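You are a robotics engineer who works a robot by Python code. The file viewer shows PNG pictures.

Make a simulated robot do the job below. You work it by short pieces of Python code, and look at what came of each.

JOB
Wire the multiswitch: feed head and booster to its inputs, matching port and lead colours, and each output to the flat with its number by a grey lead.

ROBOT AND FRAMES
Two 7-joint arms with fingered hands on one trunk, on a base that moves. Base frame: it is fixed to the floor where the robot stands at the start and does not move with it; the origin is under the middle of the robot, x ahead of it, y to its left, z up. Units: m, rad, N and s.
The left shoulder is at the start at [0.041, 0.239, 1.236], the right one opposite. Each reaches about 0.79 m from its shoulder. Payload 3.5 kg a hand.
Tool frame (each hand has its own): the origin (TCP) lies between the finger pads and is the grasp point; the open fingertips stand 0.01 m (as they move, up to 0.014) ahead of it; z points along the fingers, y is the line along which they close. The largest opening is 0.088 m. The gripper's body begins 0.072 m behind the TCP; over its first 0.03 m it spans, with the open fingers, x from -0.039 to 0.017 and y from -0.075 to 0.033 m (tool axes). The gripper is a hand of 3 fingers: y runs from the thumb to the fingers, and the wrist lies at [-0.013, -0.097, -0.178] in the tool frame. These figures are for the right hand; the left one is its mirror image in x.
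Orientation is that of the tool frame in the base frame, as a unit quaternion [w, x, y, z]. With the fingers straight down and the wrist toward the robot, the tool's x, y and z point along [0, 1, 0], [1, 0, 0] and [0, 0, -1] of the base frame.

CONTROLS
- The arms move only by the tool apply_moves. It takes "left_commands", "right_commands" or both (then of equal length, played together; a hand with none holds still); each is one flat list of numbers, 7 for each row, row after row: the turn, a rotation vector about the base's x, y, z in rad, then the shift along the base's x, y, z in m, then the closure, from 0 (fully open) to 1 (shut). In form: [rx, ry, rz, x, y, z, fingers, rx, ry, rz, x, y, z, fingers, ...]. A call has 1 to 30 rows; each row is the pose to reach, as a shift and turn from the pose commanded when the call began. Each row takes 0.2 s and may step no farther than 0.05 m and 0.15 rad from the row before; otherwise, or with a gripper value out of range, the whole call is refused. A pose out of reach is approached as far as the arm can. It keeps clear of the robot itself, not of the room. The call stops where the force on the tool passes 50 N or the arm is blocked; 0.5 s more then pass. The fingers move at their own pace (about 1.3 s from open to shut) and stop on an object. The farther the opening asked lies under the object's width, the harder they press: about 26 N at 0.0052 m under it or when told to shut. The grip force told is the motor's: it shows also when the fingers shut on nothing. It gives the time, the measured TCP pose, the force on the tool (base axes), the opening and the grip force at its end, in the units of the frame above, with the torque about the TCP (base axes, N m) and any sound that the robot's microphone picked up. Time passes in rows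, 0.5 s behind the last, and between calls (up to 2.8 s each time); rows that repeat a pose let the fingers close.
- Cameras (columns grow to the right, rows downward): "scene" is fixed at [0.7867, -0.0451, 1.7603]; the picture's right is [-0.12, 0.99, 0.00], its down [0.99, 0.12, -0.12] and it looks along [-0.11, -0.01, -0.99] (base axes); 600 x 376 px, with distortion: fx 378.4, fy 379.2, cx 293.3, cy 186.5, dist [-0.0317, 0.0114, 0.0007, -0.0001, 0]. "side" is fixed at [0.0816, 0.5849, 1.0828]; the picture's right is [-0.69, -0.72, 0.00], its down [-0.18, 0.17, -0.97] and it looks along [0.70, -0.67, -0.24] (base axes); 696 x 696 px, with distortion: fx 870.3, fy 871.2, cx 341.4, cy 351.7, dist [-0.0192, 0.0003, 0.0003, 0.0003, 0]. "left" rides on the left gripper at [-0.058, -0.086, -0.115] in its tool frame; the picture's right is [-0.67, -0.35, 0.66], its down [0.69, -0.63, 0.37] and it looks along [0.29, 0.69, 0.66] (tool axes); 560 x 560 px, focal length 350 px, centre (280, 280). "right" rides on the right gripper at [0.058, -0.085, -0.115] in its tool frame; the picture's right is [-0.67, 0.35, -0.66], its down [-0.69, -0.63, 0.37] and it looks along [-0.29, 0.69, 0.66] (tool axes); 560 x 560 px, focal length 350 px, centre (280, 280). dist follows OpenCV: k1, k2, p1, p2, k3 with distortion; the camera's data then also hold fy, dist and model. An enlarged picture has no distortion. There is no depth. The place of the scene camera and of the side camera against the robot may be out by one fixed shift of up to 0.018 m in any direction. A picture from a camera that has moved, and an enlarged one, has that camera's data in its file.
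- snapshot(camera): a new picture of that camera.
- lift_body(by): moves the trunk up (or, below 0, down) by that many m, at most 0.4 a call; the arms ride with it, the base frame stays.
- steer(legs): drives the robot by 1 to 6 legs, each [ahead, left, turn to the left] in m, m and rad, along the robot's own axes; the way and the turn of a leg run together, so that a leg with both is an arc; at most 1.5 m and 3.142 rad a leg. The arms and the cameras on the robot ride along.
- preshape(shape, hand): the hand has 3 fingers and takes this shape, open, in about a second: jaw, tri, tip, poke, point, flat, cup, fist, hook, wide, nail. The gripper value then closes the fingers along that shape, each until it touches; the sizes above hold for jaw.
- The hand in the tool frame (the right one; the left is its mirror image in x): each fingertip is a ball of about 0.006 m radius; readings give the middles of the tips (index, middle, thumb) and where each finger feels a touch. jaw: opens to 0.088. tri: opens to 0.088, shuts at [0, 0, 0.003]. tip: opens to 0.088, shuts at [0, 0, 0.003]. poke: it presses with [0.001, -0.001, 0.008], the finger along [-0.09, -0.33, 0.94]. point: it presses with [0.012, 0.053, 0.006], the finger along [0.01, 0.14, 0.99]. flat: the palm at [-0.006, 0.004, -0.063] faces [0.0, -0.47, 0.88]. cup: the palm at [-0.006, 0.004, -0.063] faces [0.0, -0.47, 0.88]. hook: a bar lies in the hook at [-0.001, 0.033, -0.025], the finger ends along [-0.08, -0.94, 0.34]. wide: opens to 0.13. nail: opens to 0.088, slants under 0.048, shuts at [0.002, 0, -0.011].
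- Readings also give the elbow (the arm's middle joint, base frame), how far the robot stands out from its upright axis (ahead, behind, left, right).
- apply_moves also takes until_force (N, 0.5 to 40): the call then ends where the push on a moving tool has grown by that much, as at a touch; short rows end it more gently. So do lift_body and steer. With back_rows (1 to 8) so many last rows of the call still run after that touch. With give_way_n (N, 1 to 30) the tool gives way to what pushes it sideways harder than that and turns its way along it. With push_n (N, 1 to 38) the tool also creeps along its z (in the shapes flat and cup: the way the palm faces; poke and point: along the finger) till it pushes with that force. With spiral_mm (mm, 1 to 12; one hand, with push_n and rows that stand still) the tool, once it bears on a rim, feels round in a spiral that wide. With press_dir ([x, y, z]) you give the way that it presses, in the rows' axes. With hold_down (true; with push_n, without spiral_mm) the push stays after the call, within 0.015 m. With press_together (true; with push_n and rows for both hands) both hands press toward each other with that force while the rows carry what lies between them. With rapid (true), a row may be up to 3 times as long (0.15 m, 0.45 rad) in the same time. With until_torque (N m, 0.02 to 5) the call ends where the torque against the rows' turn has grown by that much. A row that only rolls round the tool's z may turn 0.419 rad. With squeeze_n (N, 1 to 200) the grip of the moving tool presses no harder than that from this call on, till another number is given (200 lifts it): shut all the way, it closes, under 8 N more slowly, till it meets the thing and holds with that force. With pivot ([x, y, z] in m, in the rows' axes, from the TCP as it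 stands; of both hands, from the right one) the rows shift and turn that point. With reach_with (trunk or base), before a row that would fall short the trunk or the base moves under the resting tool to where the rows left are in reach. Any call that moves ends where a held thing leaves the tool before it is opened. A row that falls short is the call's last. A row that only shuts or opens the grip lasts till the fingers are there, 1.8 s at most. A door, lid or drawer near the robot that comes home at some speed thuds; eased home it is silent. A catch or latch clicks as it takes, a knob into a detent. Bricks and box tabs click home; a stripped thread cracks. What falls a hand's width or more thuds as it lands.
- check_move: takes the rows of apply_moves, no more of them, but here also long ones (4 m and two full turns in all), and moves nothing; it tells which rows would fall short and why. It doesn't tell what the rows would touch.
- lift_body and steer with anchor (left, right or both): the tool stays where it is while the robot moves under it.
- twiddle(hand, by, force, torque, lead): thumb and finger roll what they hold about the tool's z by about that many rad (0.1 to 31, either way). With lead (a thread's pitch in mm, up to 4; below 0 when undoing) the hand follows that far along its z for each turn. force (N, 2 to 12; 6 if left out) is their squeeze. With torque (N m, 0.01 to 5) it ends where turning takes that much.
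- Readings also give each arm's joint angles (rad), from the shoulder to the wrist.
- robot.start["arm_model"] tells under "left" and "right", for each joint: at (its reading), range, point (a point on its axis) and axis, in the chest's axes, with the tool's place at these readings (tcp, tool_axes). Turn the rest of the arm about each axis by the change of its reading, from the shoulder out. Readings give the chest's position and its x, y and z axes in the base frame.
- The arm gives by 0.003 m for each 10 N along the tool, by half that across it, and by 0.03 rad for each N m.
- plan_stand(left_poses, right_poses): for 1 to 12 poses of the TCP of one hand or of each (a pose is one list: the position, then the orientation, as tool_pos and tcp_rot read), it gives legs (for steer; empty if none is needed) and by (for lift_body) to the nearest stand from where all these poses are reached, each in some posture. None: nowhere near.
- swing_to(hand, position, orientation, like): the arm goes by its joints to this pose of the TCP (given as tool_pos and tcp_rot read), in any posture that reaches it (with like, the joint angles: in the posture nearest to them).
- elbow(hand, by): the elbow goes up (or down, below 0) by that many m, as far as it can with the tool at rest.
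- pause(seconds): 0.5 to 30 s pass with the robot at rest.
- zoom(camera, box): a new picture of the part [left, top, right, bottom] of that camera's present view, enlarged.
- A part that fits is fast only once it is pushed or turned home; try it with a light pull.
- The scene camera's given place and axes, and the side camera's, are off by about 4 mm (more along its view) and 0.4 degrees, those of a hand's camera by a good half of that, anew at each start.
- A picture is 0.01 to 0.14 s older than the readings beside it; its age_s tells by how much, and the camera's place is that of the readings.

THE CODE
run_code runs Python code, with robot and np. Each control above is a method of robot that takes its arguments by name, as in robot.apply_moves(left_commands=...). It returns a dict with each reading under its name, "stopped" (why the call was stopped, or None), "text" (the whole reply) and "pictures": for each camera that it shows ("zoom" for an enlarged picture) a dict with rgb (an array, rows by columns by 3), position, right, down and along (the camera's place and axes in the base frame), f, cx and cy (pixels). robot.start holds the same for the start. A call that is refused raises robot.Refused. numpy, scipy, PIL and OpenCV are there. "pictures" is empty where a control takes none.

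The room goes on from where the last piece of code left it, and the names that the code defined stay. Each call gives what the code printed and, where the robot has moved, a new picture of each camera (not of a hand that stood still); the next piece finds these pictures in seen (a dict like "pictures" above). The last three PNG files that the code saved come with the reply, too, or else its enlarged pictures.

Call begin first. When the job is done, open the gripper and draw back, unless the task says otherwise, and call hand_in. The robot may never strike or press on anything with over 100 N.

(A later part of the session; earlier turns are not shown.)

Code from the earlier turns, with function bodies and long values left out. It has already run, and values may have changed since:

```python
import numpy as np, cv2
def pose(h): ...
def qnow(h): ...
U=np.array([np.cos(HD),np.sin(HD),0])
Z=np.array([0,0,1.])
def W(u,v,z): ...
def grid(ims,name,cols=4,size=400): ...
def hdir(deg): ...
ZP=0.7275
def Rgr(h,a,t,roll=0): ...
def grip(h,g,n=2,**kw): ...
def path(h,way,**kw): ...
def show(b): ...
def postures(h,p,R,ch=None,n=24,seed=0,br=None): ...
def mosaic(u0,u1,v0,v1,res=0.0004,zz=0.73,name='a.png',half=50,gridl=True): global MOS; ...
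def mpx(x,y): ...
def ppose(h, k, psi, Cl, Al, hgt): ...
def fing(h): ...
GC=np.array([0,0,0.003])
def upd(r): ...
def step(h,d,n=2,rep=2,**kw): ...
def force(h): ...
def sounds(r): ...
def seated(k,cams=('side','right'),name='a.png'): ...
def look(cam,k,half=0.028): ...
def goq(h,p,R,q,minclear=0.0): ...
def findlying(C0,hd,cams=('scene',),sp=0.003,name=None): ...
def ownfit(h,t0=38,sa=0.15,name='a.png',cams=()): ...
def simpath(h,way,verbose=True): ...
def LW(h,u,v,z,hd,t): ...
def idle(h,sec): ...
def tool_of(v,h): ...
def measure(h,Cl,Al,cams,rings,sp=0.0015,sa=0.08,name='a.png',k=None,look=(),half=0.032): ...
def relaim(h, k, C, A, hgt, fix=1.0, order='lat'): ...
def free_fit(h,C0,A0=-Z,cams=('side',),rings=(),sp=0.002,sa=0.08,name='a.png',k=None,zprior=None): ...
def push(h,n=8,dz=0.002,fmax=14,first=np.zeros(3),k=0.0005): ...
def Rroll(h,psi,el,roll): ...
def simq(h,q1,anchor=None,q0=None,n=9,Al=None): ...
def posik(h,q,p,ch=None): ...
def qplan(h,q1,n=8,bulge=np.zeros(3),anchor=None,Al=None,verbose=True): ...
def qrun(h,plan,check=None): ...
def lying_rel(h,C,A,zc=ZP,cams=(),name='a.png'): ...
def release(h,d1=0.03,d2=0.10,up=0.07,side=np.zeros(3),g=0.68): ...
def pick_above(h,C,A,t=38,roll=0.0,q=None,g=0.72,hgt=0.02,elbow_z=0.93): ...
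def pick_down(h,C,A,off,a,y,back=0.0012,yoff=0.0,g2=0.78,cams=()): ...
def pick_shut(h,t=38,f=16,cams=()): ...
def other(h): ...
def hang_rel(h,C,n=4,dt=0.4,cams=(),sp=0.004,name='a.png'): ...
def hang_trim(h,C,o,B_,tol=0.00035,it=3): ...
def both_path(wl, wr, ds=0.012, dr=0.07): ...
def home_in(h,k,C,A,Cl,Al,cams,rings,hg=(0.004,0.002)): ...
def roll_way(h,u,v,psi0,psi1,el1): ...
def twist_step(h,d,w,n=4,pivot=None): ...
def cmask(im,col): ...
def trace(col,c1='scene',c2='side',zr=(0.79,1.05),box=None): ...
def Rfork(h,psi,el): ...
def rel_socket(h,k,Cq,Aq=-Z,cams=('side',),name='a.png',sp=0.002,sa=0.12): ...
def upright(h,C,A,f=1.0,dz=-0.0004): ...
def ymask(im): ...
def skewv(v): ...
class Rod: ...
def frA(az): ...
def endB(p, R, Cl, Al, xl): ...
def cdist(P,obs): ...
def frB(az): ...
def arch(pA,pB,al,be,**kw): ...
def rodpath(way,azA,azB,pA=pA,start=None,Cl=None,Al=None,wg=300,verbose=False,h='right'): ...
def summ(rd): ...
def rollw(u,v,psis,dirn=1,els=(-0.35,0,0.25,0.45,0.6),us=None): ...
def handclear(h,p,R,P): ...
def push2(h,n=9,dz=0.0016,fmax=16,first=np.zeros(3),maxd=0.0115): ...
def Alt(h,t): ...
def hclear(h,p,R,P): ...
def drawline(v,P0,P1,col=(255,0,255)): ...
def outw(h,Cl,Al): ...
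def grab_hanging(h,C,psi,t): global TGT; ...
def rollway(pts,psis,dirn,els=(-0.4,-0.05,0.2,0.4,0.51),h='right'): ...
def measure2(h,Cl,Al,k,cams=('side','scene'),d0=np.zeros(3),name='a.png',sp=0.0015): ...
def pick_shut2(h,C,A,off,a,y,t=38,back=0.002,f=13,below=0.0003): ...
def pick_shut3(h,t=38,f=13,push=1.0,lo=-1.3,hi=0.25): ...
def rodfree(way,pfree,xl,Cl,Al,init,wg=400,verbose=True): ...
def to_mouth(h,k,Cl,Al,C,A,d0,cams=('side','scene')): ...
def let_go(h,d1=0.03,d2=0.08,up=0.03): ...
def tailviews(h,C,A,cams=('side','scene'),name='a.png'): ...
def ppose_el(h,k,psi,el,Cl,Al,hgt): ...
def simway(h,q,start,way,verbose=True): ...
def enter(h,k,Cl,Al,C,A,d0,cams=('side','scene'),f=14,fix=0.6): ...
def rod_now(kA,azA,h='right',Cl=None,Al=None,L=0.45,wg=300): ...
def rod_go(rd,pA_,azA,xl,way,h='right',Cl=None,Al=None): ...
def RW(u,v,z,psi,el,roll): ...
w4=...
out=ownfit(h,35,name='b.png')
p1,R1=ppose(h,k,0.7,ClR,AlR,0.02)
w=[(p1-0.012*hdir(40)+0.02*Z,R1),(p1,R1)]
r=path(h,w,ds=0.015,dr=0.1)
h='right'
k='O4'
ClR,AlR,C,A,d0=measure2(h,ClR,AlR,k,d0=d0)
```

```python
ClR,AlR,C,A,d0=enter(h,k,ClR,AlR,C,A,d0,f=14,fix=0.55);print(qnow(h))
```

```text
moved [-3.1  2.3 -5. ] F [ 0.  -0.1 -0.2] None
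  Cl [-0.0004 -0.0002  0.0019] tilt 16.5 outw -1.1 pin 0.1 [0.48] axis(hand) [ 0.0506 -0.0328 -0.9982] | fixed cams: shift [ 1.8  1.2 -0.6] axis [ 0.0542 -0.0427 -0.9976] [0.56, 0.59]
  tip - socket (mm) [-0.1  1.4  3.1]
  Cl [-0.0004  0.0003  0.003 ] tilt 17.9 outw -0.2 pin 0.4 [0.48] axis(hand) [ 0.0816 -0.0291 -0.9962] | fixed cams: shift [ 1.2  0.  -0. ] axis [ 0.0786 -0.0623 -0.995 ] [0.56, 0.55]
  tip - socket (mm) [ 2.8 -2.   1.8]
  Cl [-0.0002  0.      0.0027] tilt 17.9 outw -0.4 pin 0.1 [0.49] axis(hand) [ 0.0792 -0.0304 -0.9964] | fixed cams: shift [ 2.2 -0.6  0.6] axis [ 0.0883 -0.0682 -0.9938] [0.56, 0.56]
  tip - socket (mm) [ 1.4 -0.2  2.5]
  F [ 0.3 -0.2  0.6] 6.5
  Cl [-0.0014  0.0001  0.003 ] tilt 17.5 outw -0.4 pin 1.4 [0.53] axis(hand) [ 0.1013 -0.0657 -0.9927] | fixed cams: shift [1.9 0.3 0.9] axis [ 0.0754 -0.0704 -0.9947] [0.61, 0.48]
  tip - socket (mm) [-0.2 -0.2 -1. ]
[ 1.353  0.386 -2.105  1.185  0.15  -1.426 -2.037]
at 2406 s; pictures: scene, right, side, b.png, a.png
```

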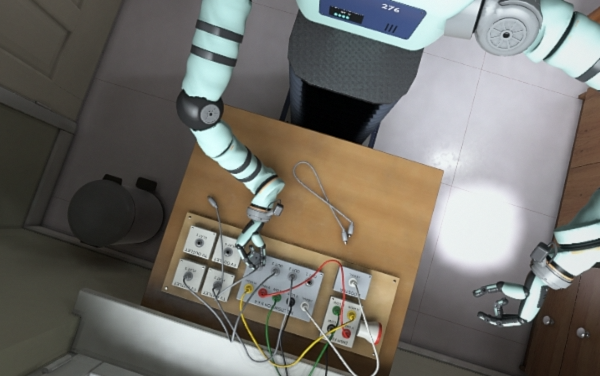

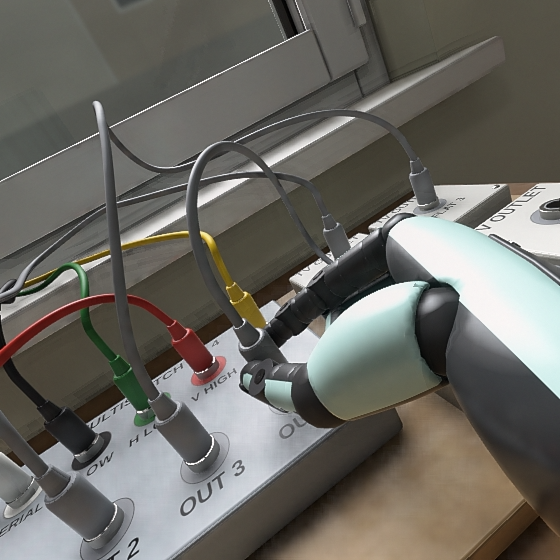

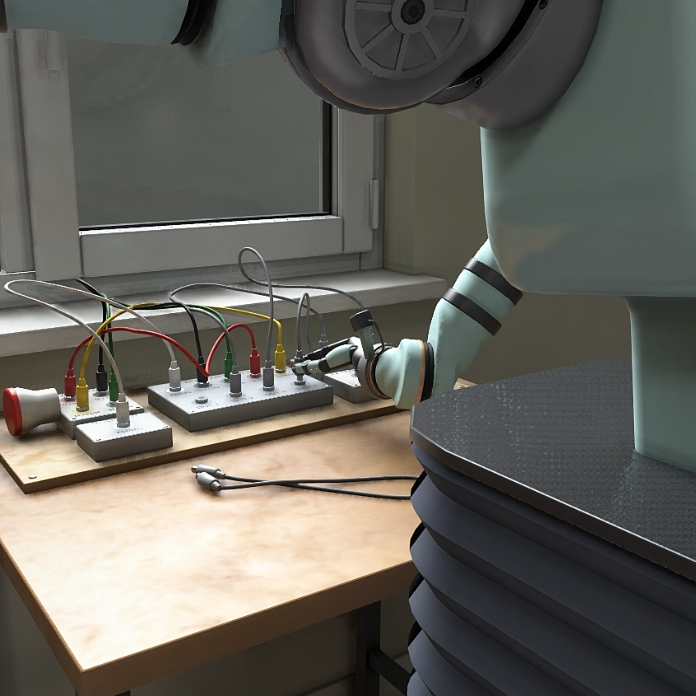

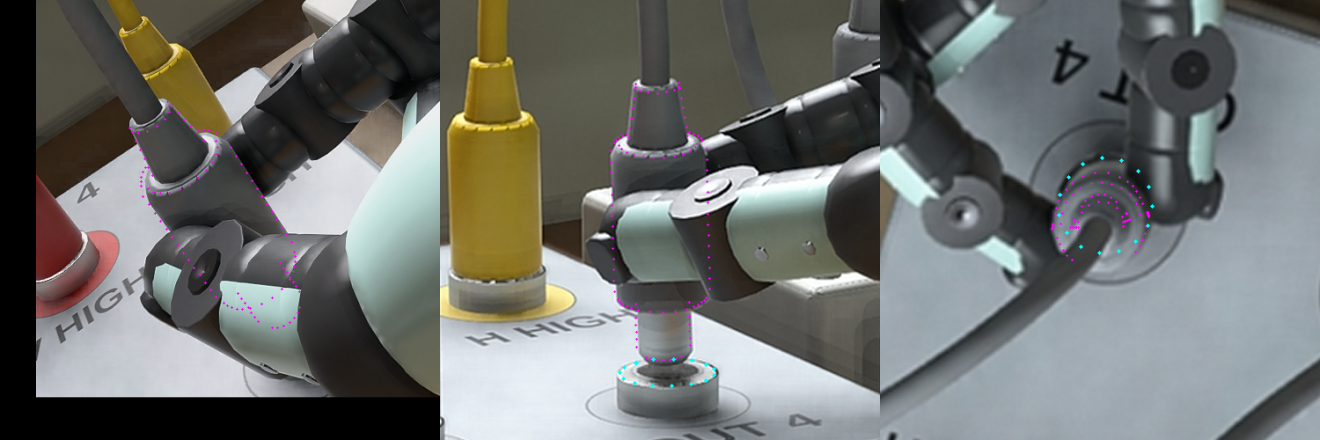

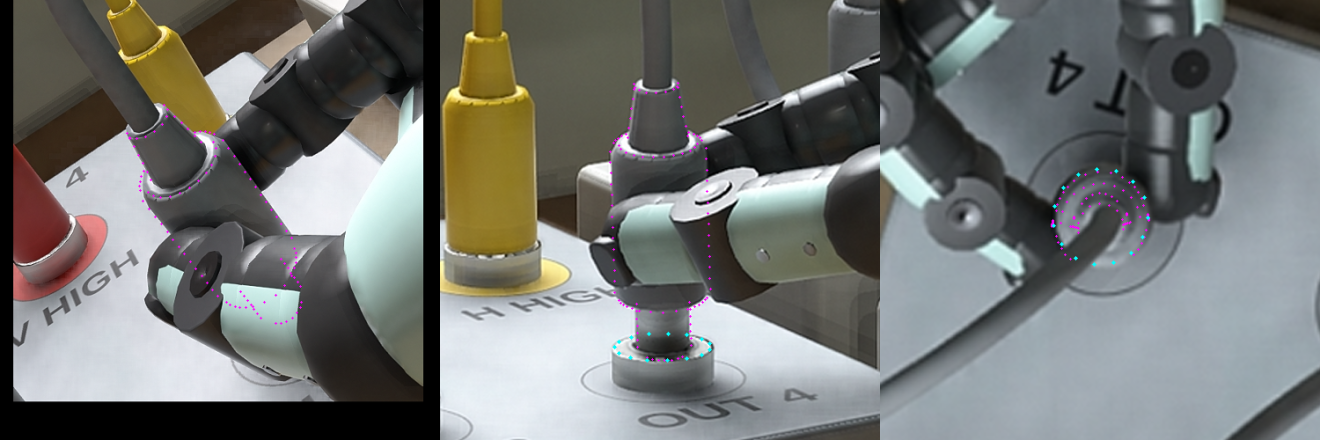

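```python
h='right';k='O4'
upright(h,C,A,f=0.8,dz=-0.0008);print(force(h))
ClR,AlR,C,A,d0=measure2(h,ClR,AlR,k,d0=d0)
```

```text
F [-0.1  0.   1.8] 6.2 [] None
[-0.0644  0.0187  1.76  ]
  Cl [-0.0005  0.0002  0.0029] tilt 20.1 outw -0.3 pin 0.5 [0.5] axis(hand) [ 0.079   0.0192 -0.9967] | fixed cams: shift [ 1.7 -0.1 -0. ] axis [ 0.0929 -0.0153 -0.9956] [0.56, 0.35]
  tip - socket (mm) [ 1.9 -0.9 -1.8]
at 2408 s; pictures: scene, right, side, a.png
```

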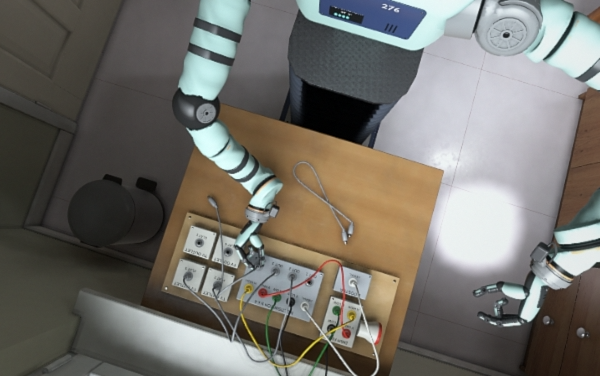

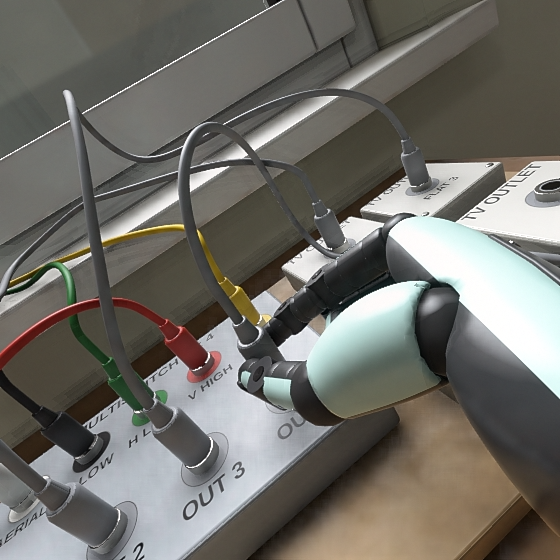

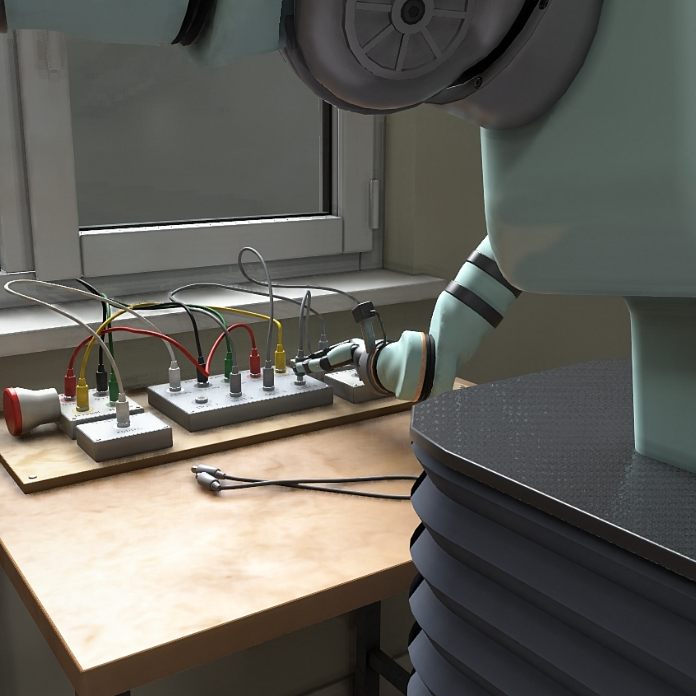

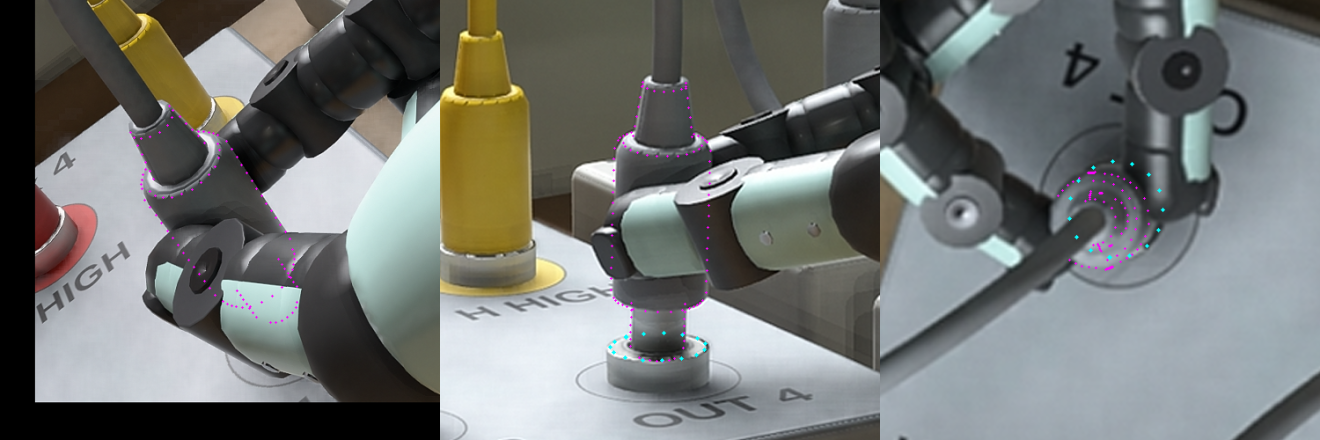

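```python
h='right';k='O4'
grip(h,1.0,1,squeeze_n=13)
ok=push2(h,10,first=W(0.0004,0.0002,0));print(ok)
grid([look('side',k),look('scene',k),look('right',k)],'a.png',3,480)
```

```text
0 dz -0.6 F [ 0.4 -0.7  3.6] w 0.0090 f 13.1 [] 
  1 dz -1.0 F [ 0.7 -0.6  4.2] w 0.0085 f 13.1 [] 
  2 dz -2.9 F [ 1.2 -1.4  5.8] w 0.0085 f 13.3 [] 
  3 dz -3.0 F [ 0.6 -1.7  7.9] w 0.0085 f 12.7 [] 
  4 dz -4.9 F [ 0.5 -1.8  9.3] w 0.0085 f 13.5 [] 
  5 dz -4.2 F [-0.1 -1.  11.4] w 0.0085 f 13.3 [] 
  6 dz -6.9 F [ 0.4 -1.1  9. ] w 0.0085 f 13.3 ['heard: snap'] 
True
at 2415 s; pictures: scene, right, side, a.png
```

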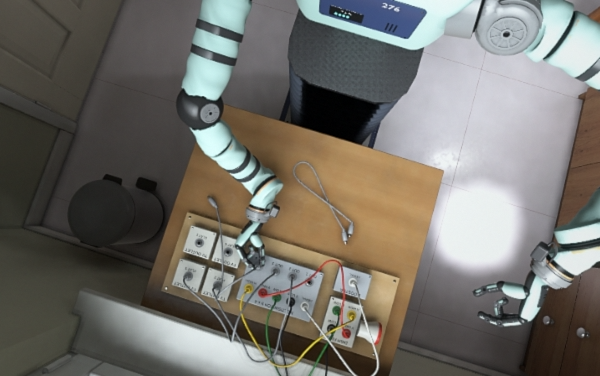

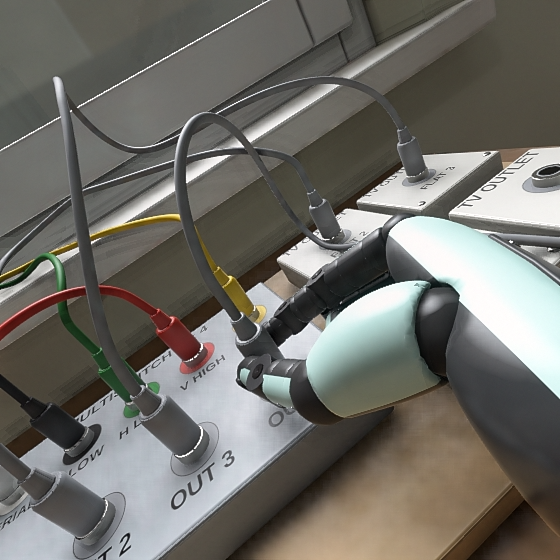

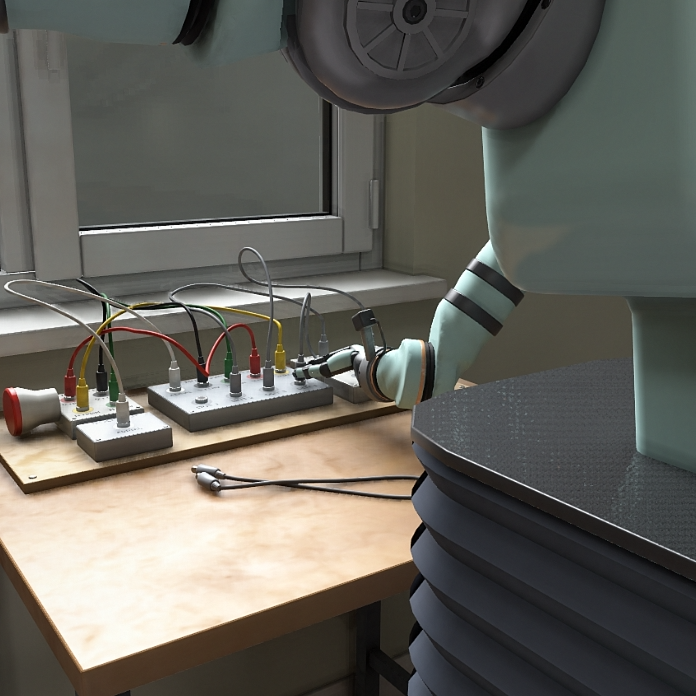

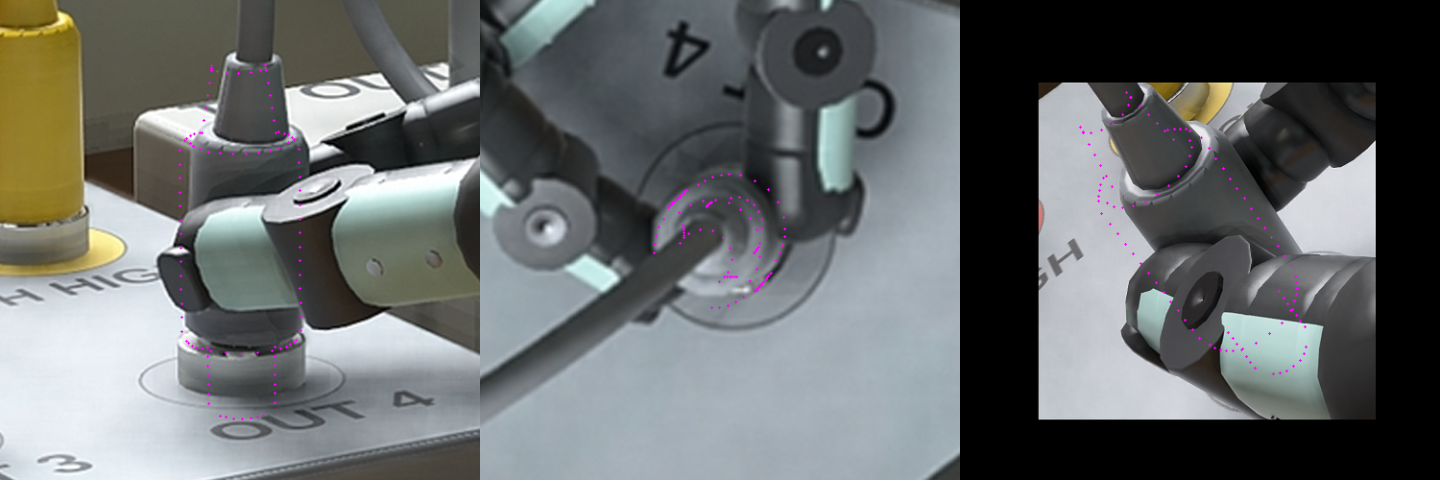

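```python
h='right';k='O4'
for i in range(2):
    r=step(h,-0.0011*Z+0.0004*hdir(35));print(force(h),sounds(r))
ims=[look('side',k),look('scene',k)]
let_go(h,0.03,0.07,0.05)
seated(k,('side','scene','right'));grid(ims,'b.png',2,480)
```

```text
[ 0.8967 -1.1778  9.04  ] []
[ 0.2462 -1.0122 10.49  ] []
  t 2419.1 w 0.0283 f 0.1 tips [[0.0007, 0.0189, 0.0031], [0.0003, -0.019, 0.0024]] touch None F [-0.02, -0.41, 0.86]
  back [-0.2  0.2  0.3] None
O4 offset from seated (mm) [ 0.  -0.1 -0.8] [ 0.0149 -0.0343 -0.9993] [0.49, 0.24, 0.58]
at 2424 s; pictures: scene, right, side, a.png, b.png
```

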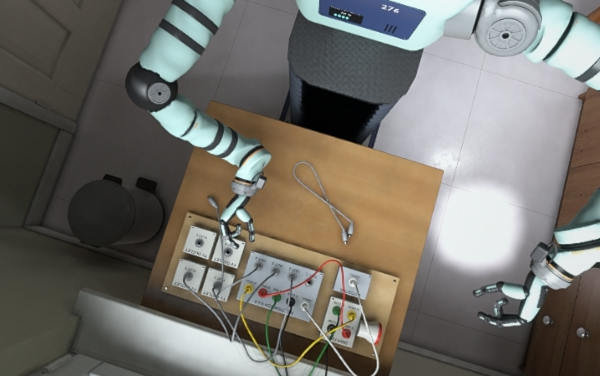

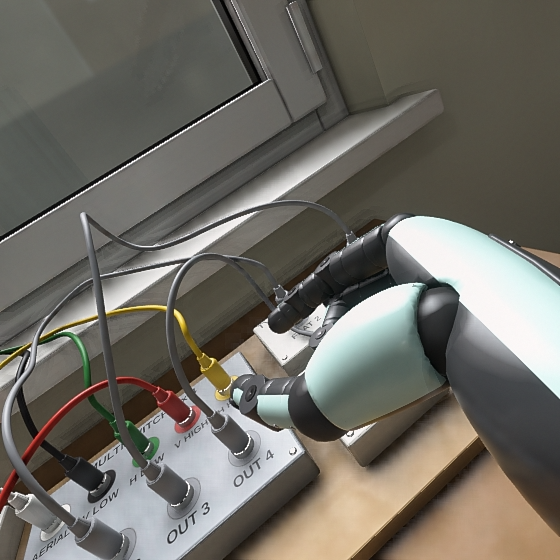

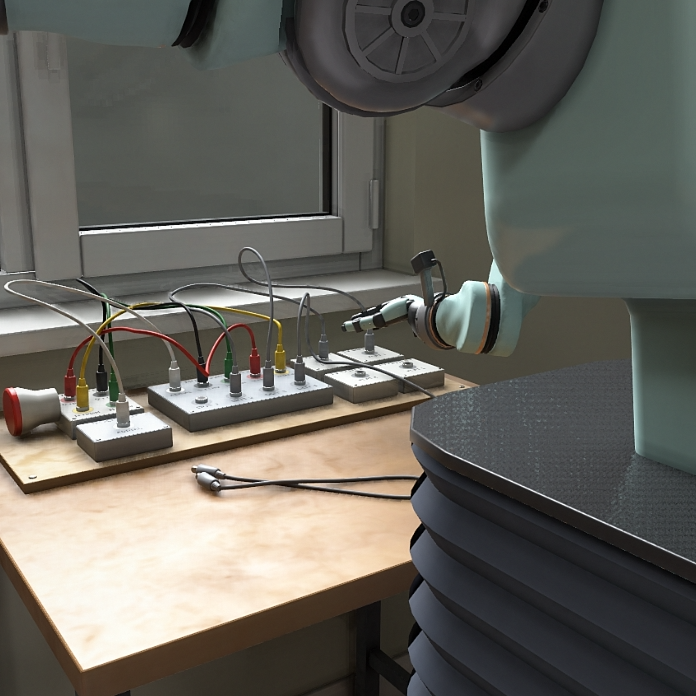

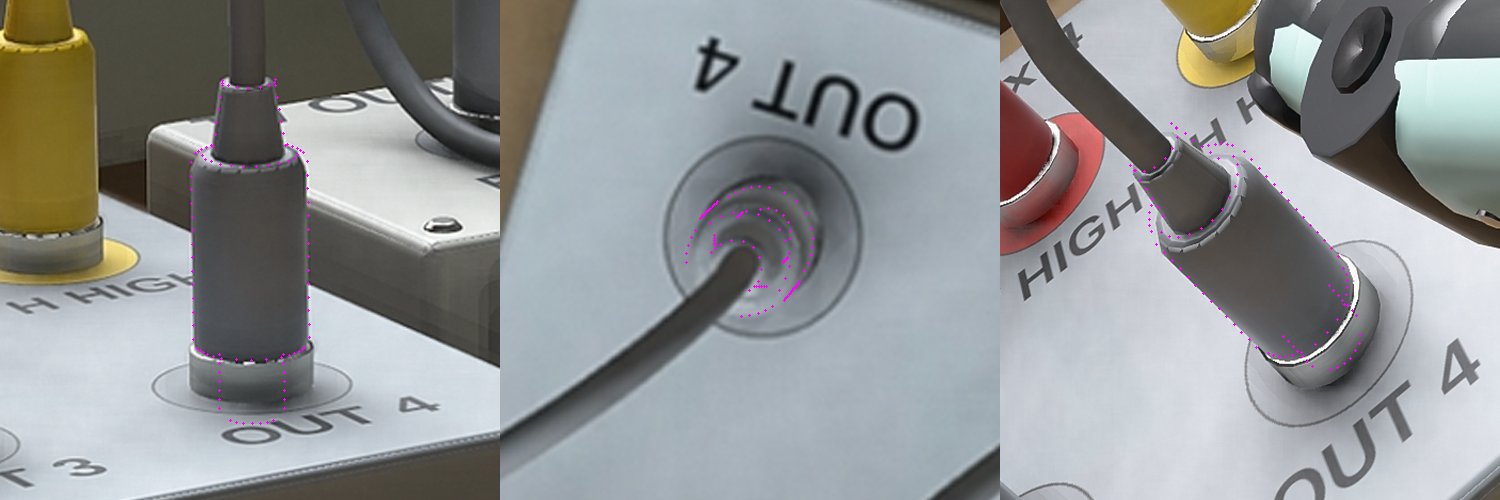

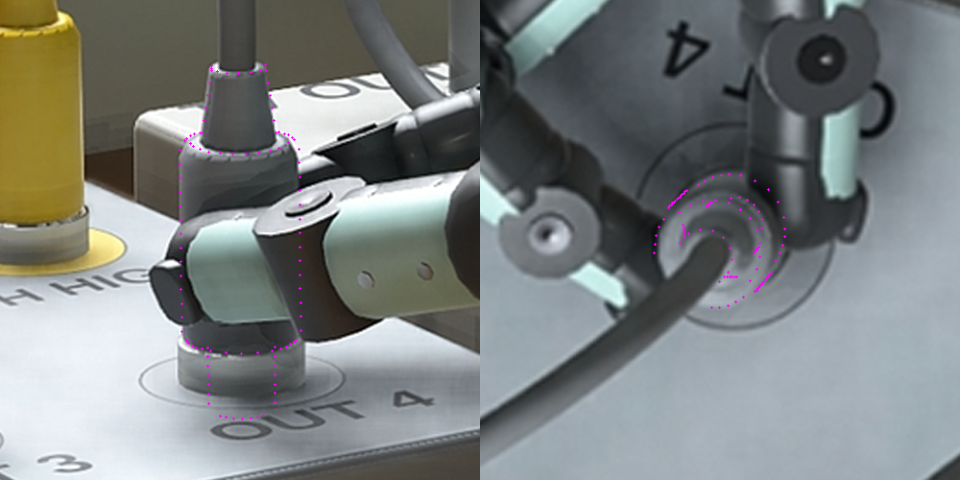

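```python
h='right'
p,R=pose(h)
r=path(h,[(W(0.76,0.06,0.91),R)]);print(r['stopped'],qnow(h))
mosaic(0.66,1.06,-0.24,0.16,name='b.png')
pp,Rp=LW(h,0.74,-0.04,0.87,-95,25)
ps2=postures(h,pp,Rp,br=-1,n=30)
ps2=[b for b in ps2 if b[1][6]>0];b_=min(ps2,key=lambda x:x[0]+0.3*np.sum((x[1][:3]-np.array([1.1,0.5,-1.11]))**2));print(show(b_));simq(h,b_[1],n=9)
```

```text
None [ 1.459  0.672 -1.881  2.061  0.508 -2.044 -2.072]
0.10 q=[ 1.14  0.68 -1.14  1.91  1.36 -2.4   2.11] elbow=[ 0.57 -0.24  1.04]
  0.00 [0.76 0.06 0.91] fingers [ 0.73  0.62 -0.27] tail [-0.33 -0.27  0.9 ] dist 0.000 clear 0.15
  0.12 [0.77 0.04 0.93] fingers [0.86 0.52 0.  ] tail [-0.4  -0.62  0.67] dist 0.000 clear 0.16
  0.25 [0.78 0.02 0.94] fingers [0.95 0.23 0.2 ] tail [-0.57 -0.77  0.3 ] dist 0.000 clear 0.16
  0.38 [ 0.78 -0.01  0.93] fingers [ 0.96 -0.15  0.25] tail [-0.77 -0.63 -0.09] dist 0.000 clear 0.17
  0.50 [ 0.77 -0.03  0.92] fingers [ 0.84 -0.52  0.14] tail [-0.89 -0.27 -0.36] dist 0.000 clear 0.16
  0.62 [ 0.76 -0.05  0.91] fingers [ 0.62 -0.78 -0.11] tail [-0.86  0.22 -0.45] dist 0.000 clear 0.15
  0.75 [ 0.75 -0.05  0.89] fingers [ 0.35 -0.84 -0.42] tail [-0.66  0.68 -0.33] dist 0.000 clear 0.13
  0.88 [ 0.74 -0.05  0.88] fingers [ 0.11 -0.7  -0.7 ] tail [-0.31  0.95 -0.06] dist 0.000 clear 0.12
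  1.00 [ 0.74 -0.04  0.87] fingers [-0.04 -0.42 -0.91] tail [0.08 0.96 0.28] dist 0.000 clear 0.11
at 2425 s; pictures: scene, right, side, b.png
```

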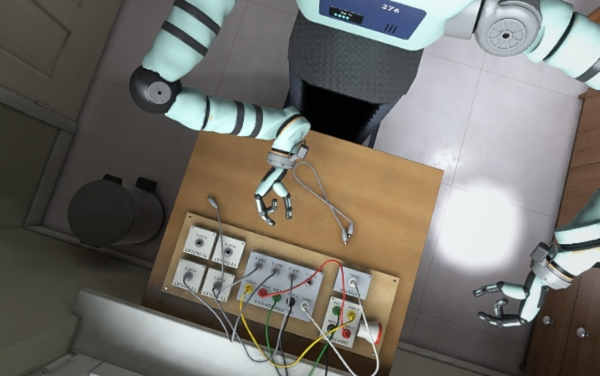

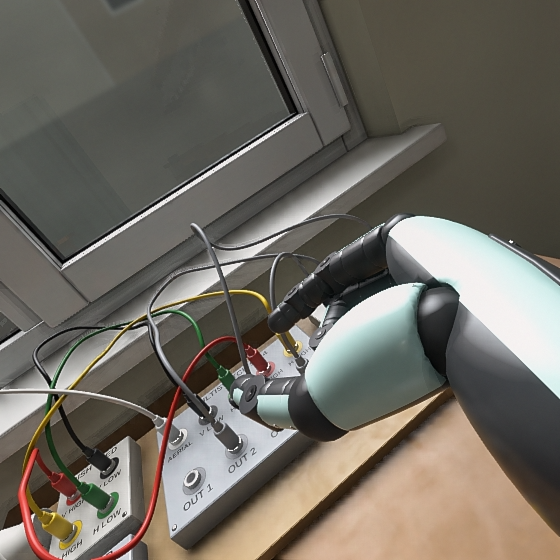

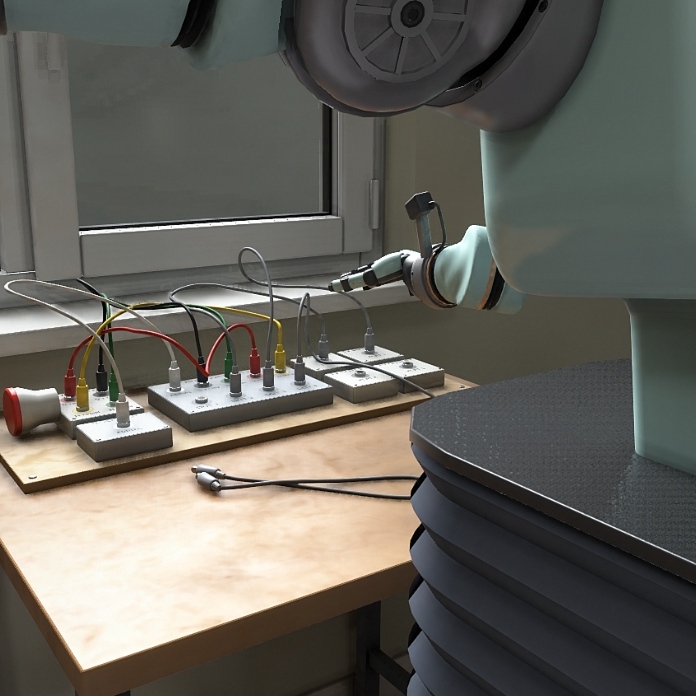

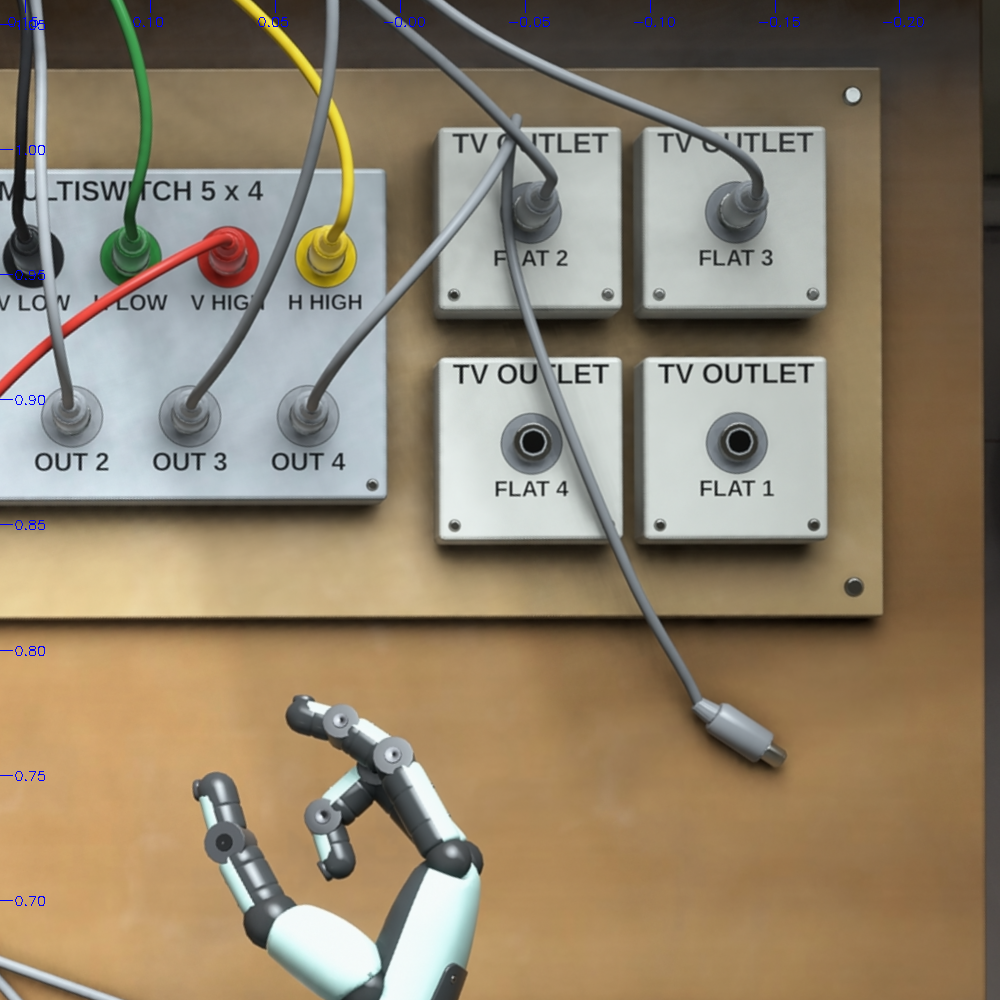

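```python
h='right'
C,A,vw=findlying(mpx(740,732),-123)
Rg=Rgr(h,A,np.radians(36));pg=C-Rg@GC
w=[(pg+0.05*Z-0.01*U,Rg),(pg+0.02*Z,Rg)]
simway(h,b_[1],(pp,Rp),w+[(pg,Rg)])
goq(h,pp,Rp,b_[1])
r=path(h,w,ds=0.02);upd(robot.pause(seconds=0.5));print('  q',np.round(qnow(h),2),'F',np.round(force(h),1))
grip(h,0.75,2)
C2,A2,off,a,y=lying_rel(h,C,A,C[2])
```

```text
lying [ 0.7673 -0.1361  0.7275] -123.8 [0.72]
   [ 0.76 -0.13  0.78] [ 1.08  0.59 -1.21  1.41  1.41 -2.47  2.32] err 0.0 clear 0.023 elbow [ 0.56 -0.22  1.01] red [0.198 0.171 0.188]
   [ 0.77 -0.13  0.75] [ 1.07  0.53 -1.25  1.26  1.26 -2.29  2.19] err 0.0 clear -0.007 elbow [ 0.56 -0.21  1.  ] red [0.189 0.164 0.173]
   [ 0.77 -0.13  0.73] [ 1.06  0.5  -1.27  1.19  1.2  -2.2   2.15] err 0.0 clear -0.027 elbow [ 0.56 -0.2   0.99] red [0.187 0.167 0.167]
  q [ 1.07  0.53 -1.24  1.28  1.27 -2.31  2.2 ] F [0.1 0.1 0.2]
  plug [ 0.7682 -0.1371  0.7271] head -124.6 [0.57] | along 1.6, toward index 2.7, below 18.5 yaw err -0.9
at 2432 s; pictures: scene, right, side, a.png
```

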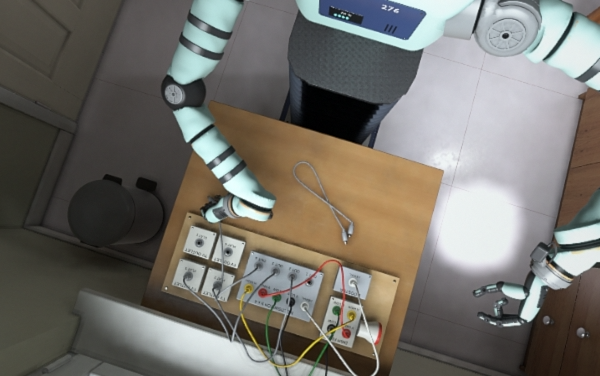

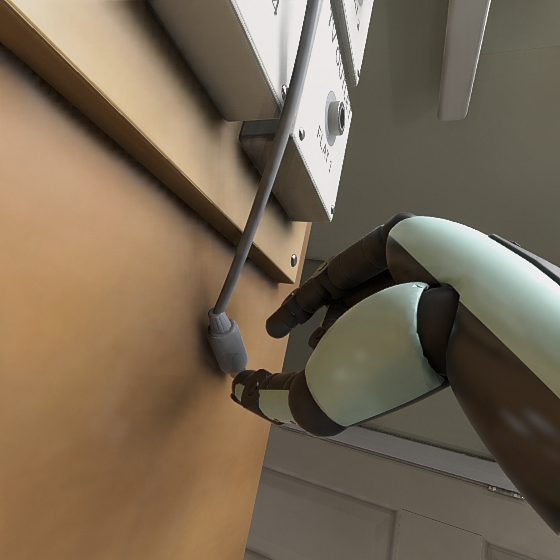

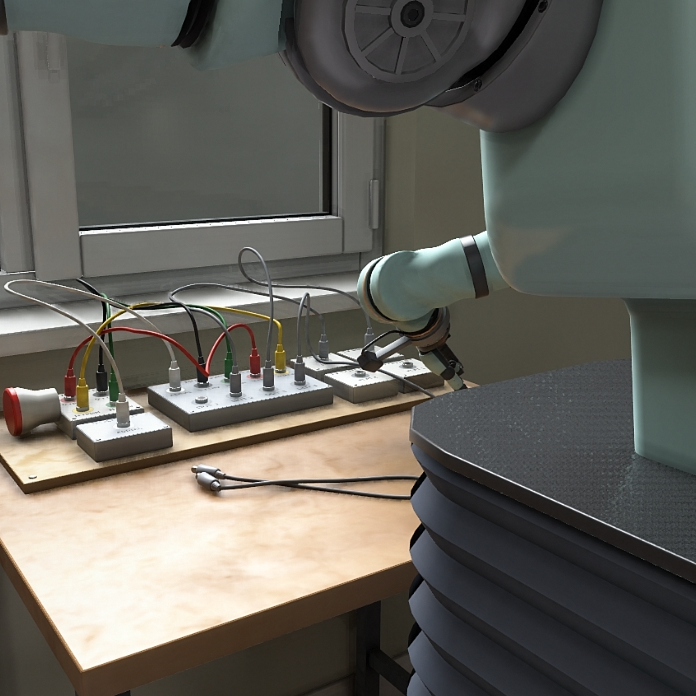

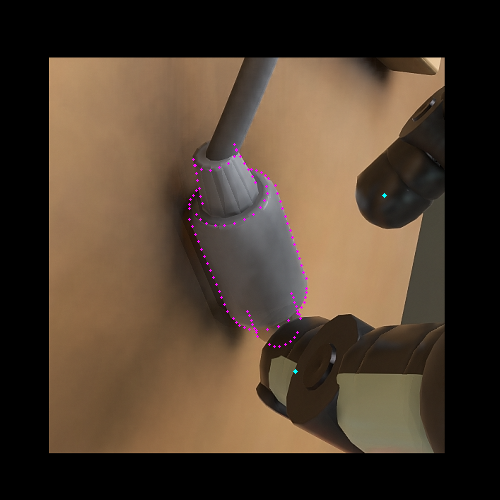

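```python
h='right'
C2,A2,off,a,y=pick_down(h,C2,A2,off,a,y,back=0.0008)
fing(h)
if abs(off@a)<0.0035 and abs(off@y)<0.004 and off[2]>-0.001:
    ClR,AlR,C,A,ok=pick_shut3(h,t=36,f=14,lo=-1.7,hi=-0.4,push=1.5);print(ok)
```

```text
down: stopped in row 10 (right hand) [[0.0016, 0.0198, 0.01], None, [0.0029, -0.0195, 0.0098]] [-0.2  0.1  1.9]
  plug [ 0.7686 -0.1365  0.7261] head -125.6 [0.5] | along -2.0, toward index -0.8, below -0.5 yaw err -1.9
  t 2436.4 w 0.02 f 0.1 tips [[0.0008, 0.0165, 0.0025], [-0.0003, -0.0187, 0.003]] touch [[0.0014, 0.0195, 0.0099], None, [0.0032, -0.02, 0.0097]] F [0.0, -0.12, 0.96]
  t 2437.9 w 0.0086 f 3.5 tips [[0.0004, 0.0101, 0.0033], [-0.0002, -0.0125, 0.0019]] touch [[0.0003, 0.0079, 0.0058], None, [-0.0004, -0.0067, 0.0023]] F [0.36, -0.16, 1.71]
  Cl [0.0016 0.0006 0.0009] Al [-0.8312 -0.0537  0.5534] tilt 33.7 axis [-0.5981 -0.8003  0.0423] [0.67]
  rel. to GC: outward -0.8 mm, toward pin -2.5 mm
  t 2439.9 w 0.0086 f 6.5 tips [[-0.0006, 0.0105, 0.0044], [-0.0004, -0.0117, 0.0013]] touch [[0.0003, 0.0067, 0.0026], None, [0.0009, -0.0075, 0.003]] F [-0.12, 0.12, -0.16]
  Cl [0.0019 0.0003 0.0006] Al [-0.8269 -0.0609  0.559 ] tilt 34.1 axis [-0.6042 -0.796   0.0355] [0.67]
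  rel. to GC: outward -0.9 mm, toward pin -2.9 mm
True
at 2440 s; pictures: scene, right, side, b.png, a.png
```

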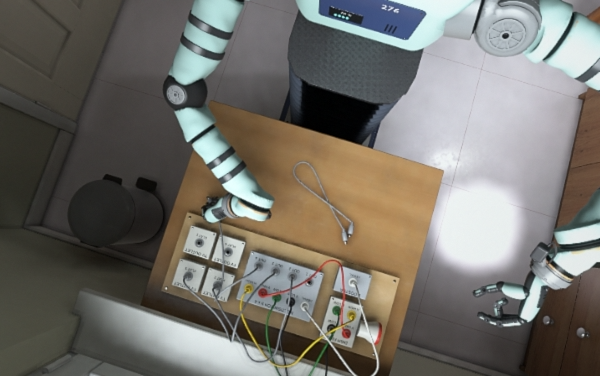

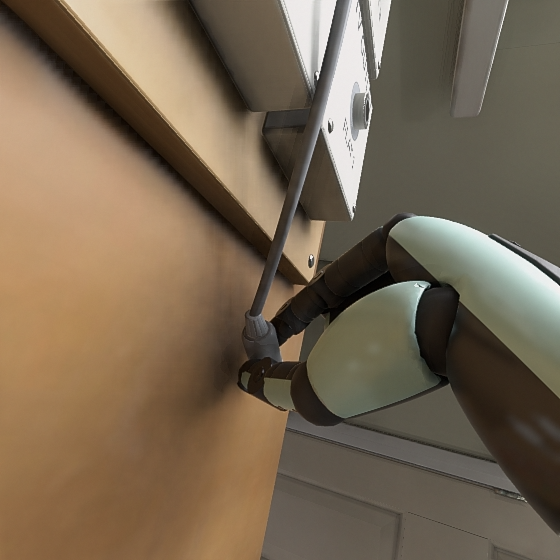

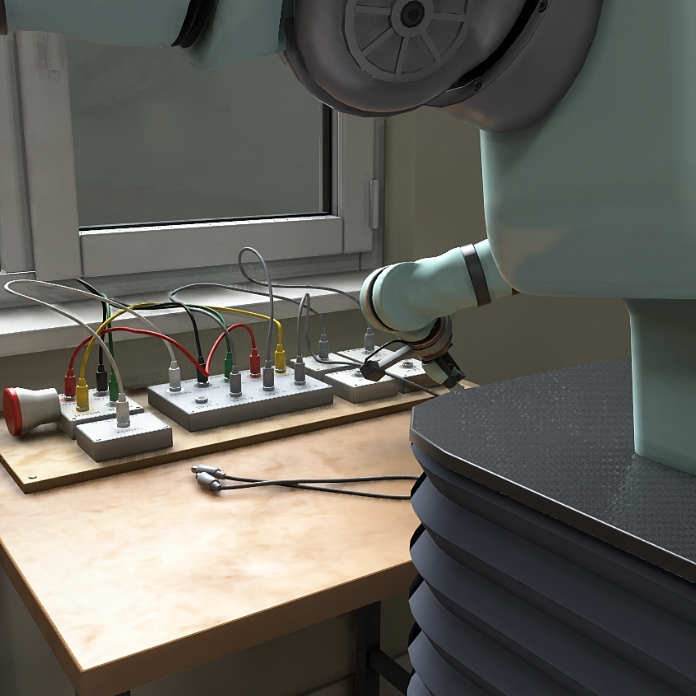

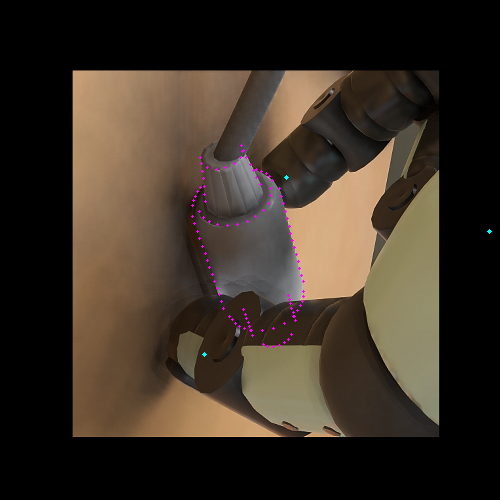

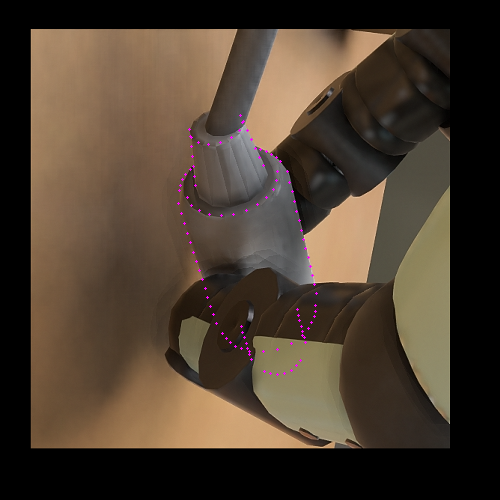

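```python
h='right'
step(h,-0.0045*Z,n=2,rep=1);grip(h,0.76,4);step(h,0.012*Z-0.0035*a,n=3);upd(robot.pause(seconds=0.5))
C2,A2,off,a,y=lying_rel(h,C2,A2,ZP)
C2,A2,off,a,y=pick_down(h,C2,A2,off,a,y,back=0.002)
fing(h)
if -0.001<off@a<0.0035 and abs(off@y)<0.004 and off[2]>-0.001:
    ClR,AlR,C,A,ok=pick_shut3(h,t=36,f=14,lo=-1.7,hi=-0.4,push=1.6);print(ok)
```

```text
plug [ 0.7696 -0.1357  0.727 ] head -127.0 [0.54] | along 0.7, toward index 0.0, below 13.7 yaw err -3.2
  down: stopped in row 9 (right hand): None [ 0.6  0.  -0.3]
  plug [ 0.7688 -0.1335  0.7265] head -131.3 [0.4] | along -0.5, toward index -2.3, below -1.6 yaw err -7.6
  t 2448.1 w 0.0187 f 0.1 tips [[0.0001, 0.0172, 0.0036], [0.0001, -0.0168, 0.0031]] touch [[0.0015, 0.0188, 0.0111], None, None] F [0.18, -0.17, 0.64]
  t 2450.4 w 0.0062 f 2.9 tips [[0.0001, 0.0092, 0.0046], [0.0007, -0.0134, 0.0033]] touch [[-0.0005, 0.0053, 0.004], None, [0.0008, -0.0077, 0.0028]] F [-0.42, -0.18, 2.05]
  Cl [ 0.     -0.0004  0.0032] Al [-0.8203 -0.0814  0.5661] tilt 34.6 axis [-0.6204 -0.7839  0.0243] [0.64]
  rel. to GC: outward 0.2 mm, toward pin 0.2 mm
off-centre, squeeze not raised
False
at 2452 s; pictures: scene, right, side, b.png, a.png
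```

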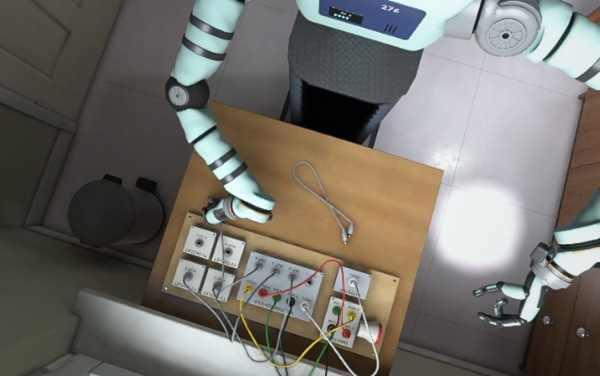

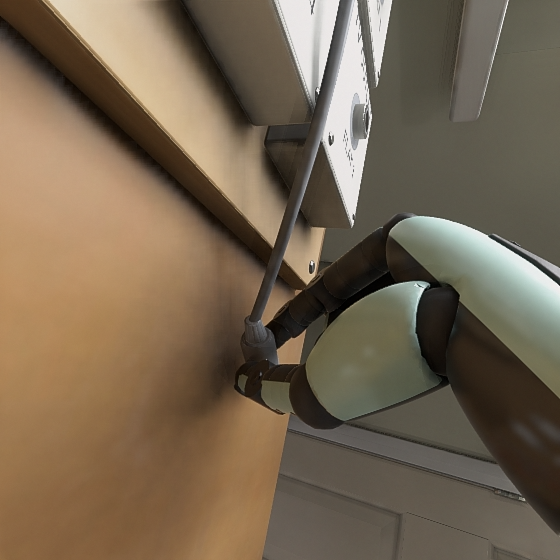

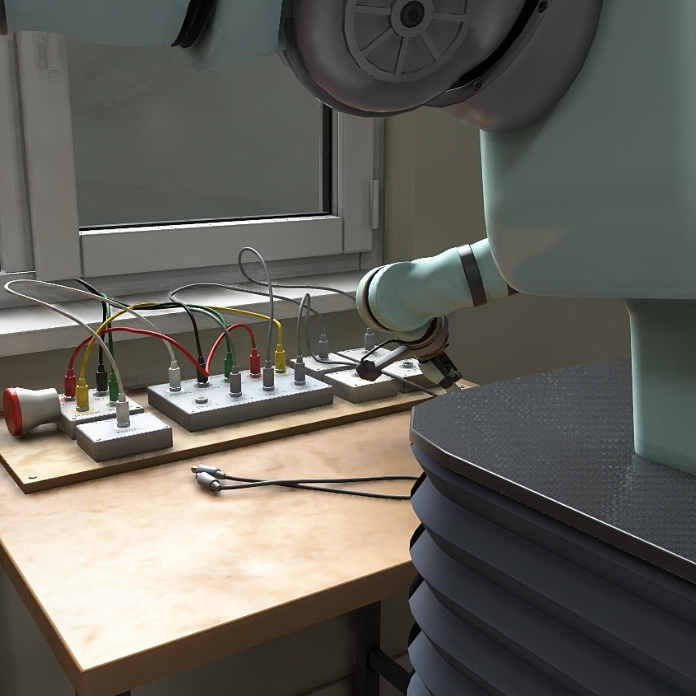

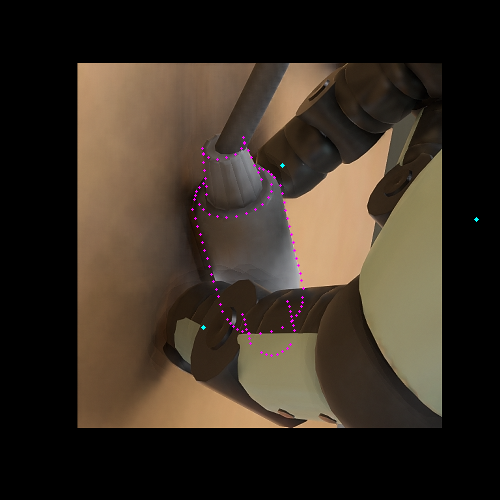

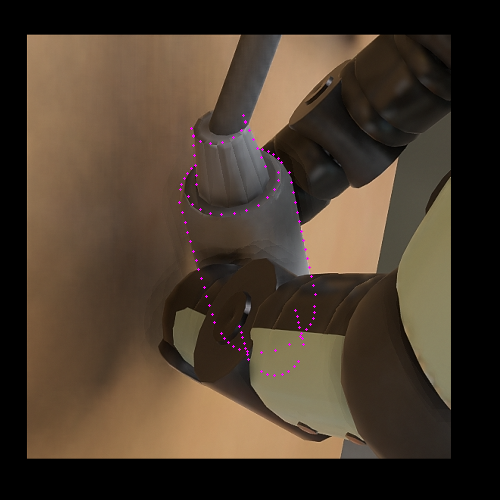

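```python
h='right'
for f in (14,22,29):
    grip(h,1.0,4,squeeze_n=f);fing(h)
    out=ownfit(h,35)
    if outw(h,out[0],out[1])[0]>0.7: break
ClR,AlR=out[:2]
```

```text
t 2452.4 w 0.0058 f 6.4 tips [[0.001, 0.0094, 0.004], [0.001, -0.0122, 0.0021]] touch [[0.0005, 0.0053, 0.0047], None, [0.0004, -0.008, 0.0029]] F [0.41, -0.04, 0.16]
  Cl [-0.0001 -0.0005  0.0035] Al [-0.8221 -0.0924  0.5618] tilt 34.3 axis [-0.6289 -0.7769  0.0294] [0.68]
  rel. to GC: outward 0.3 mm, toward pin 0.3 mm
  t 2453.3 w 0.0057 f 9.6 tips [[0.001, 0.0094, 0.004], [0.001, -0.0122, 0.0021]] touch [[0.0008, 0.0066, 0.0046], None, [0.0006, -0.0084, 0.0032]] F [-0.06, -0.24, 0.19]
  Cl [ 0.0001 -0.0003  0.0031] Al [-0.8264 -0.0762  0.558 ] tilt 34.0 axis [-0.616 -0.787  0.035] [0.64]
  rel. to GC: outward 0.1 mm, toward pin 0.0 mm
  t 2454.2 w 0.0059 f 11.8 tips [[0.0008, 0.0074, 0.0035], [0.0014, -0.012, 0.0031]] touch [[0.0006, 0.0055, 0.0039], None, [0.0009, -0.0086, 0.0026]] F [-0.06, 0.04, -0.01]
  Cl [ 0.0006 -0.0008  0.0029] Al [-0.8115 -0.1237  0.5711] tilt 35.1 axis [-0.6533 -0.757   0.0158] [0.67]
  rel. to GC: outward 0.2 mm, toward pin -0.4 mm
at 2454 s; pictures: scene, side, a.png
```

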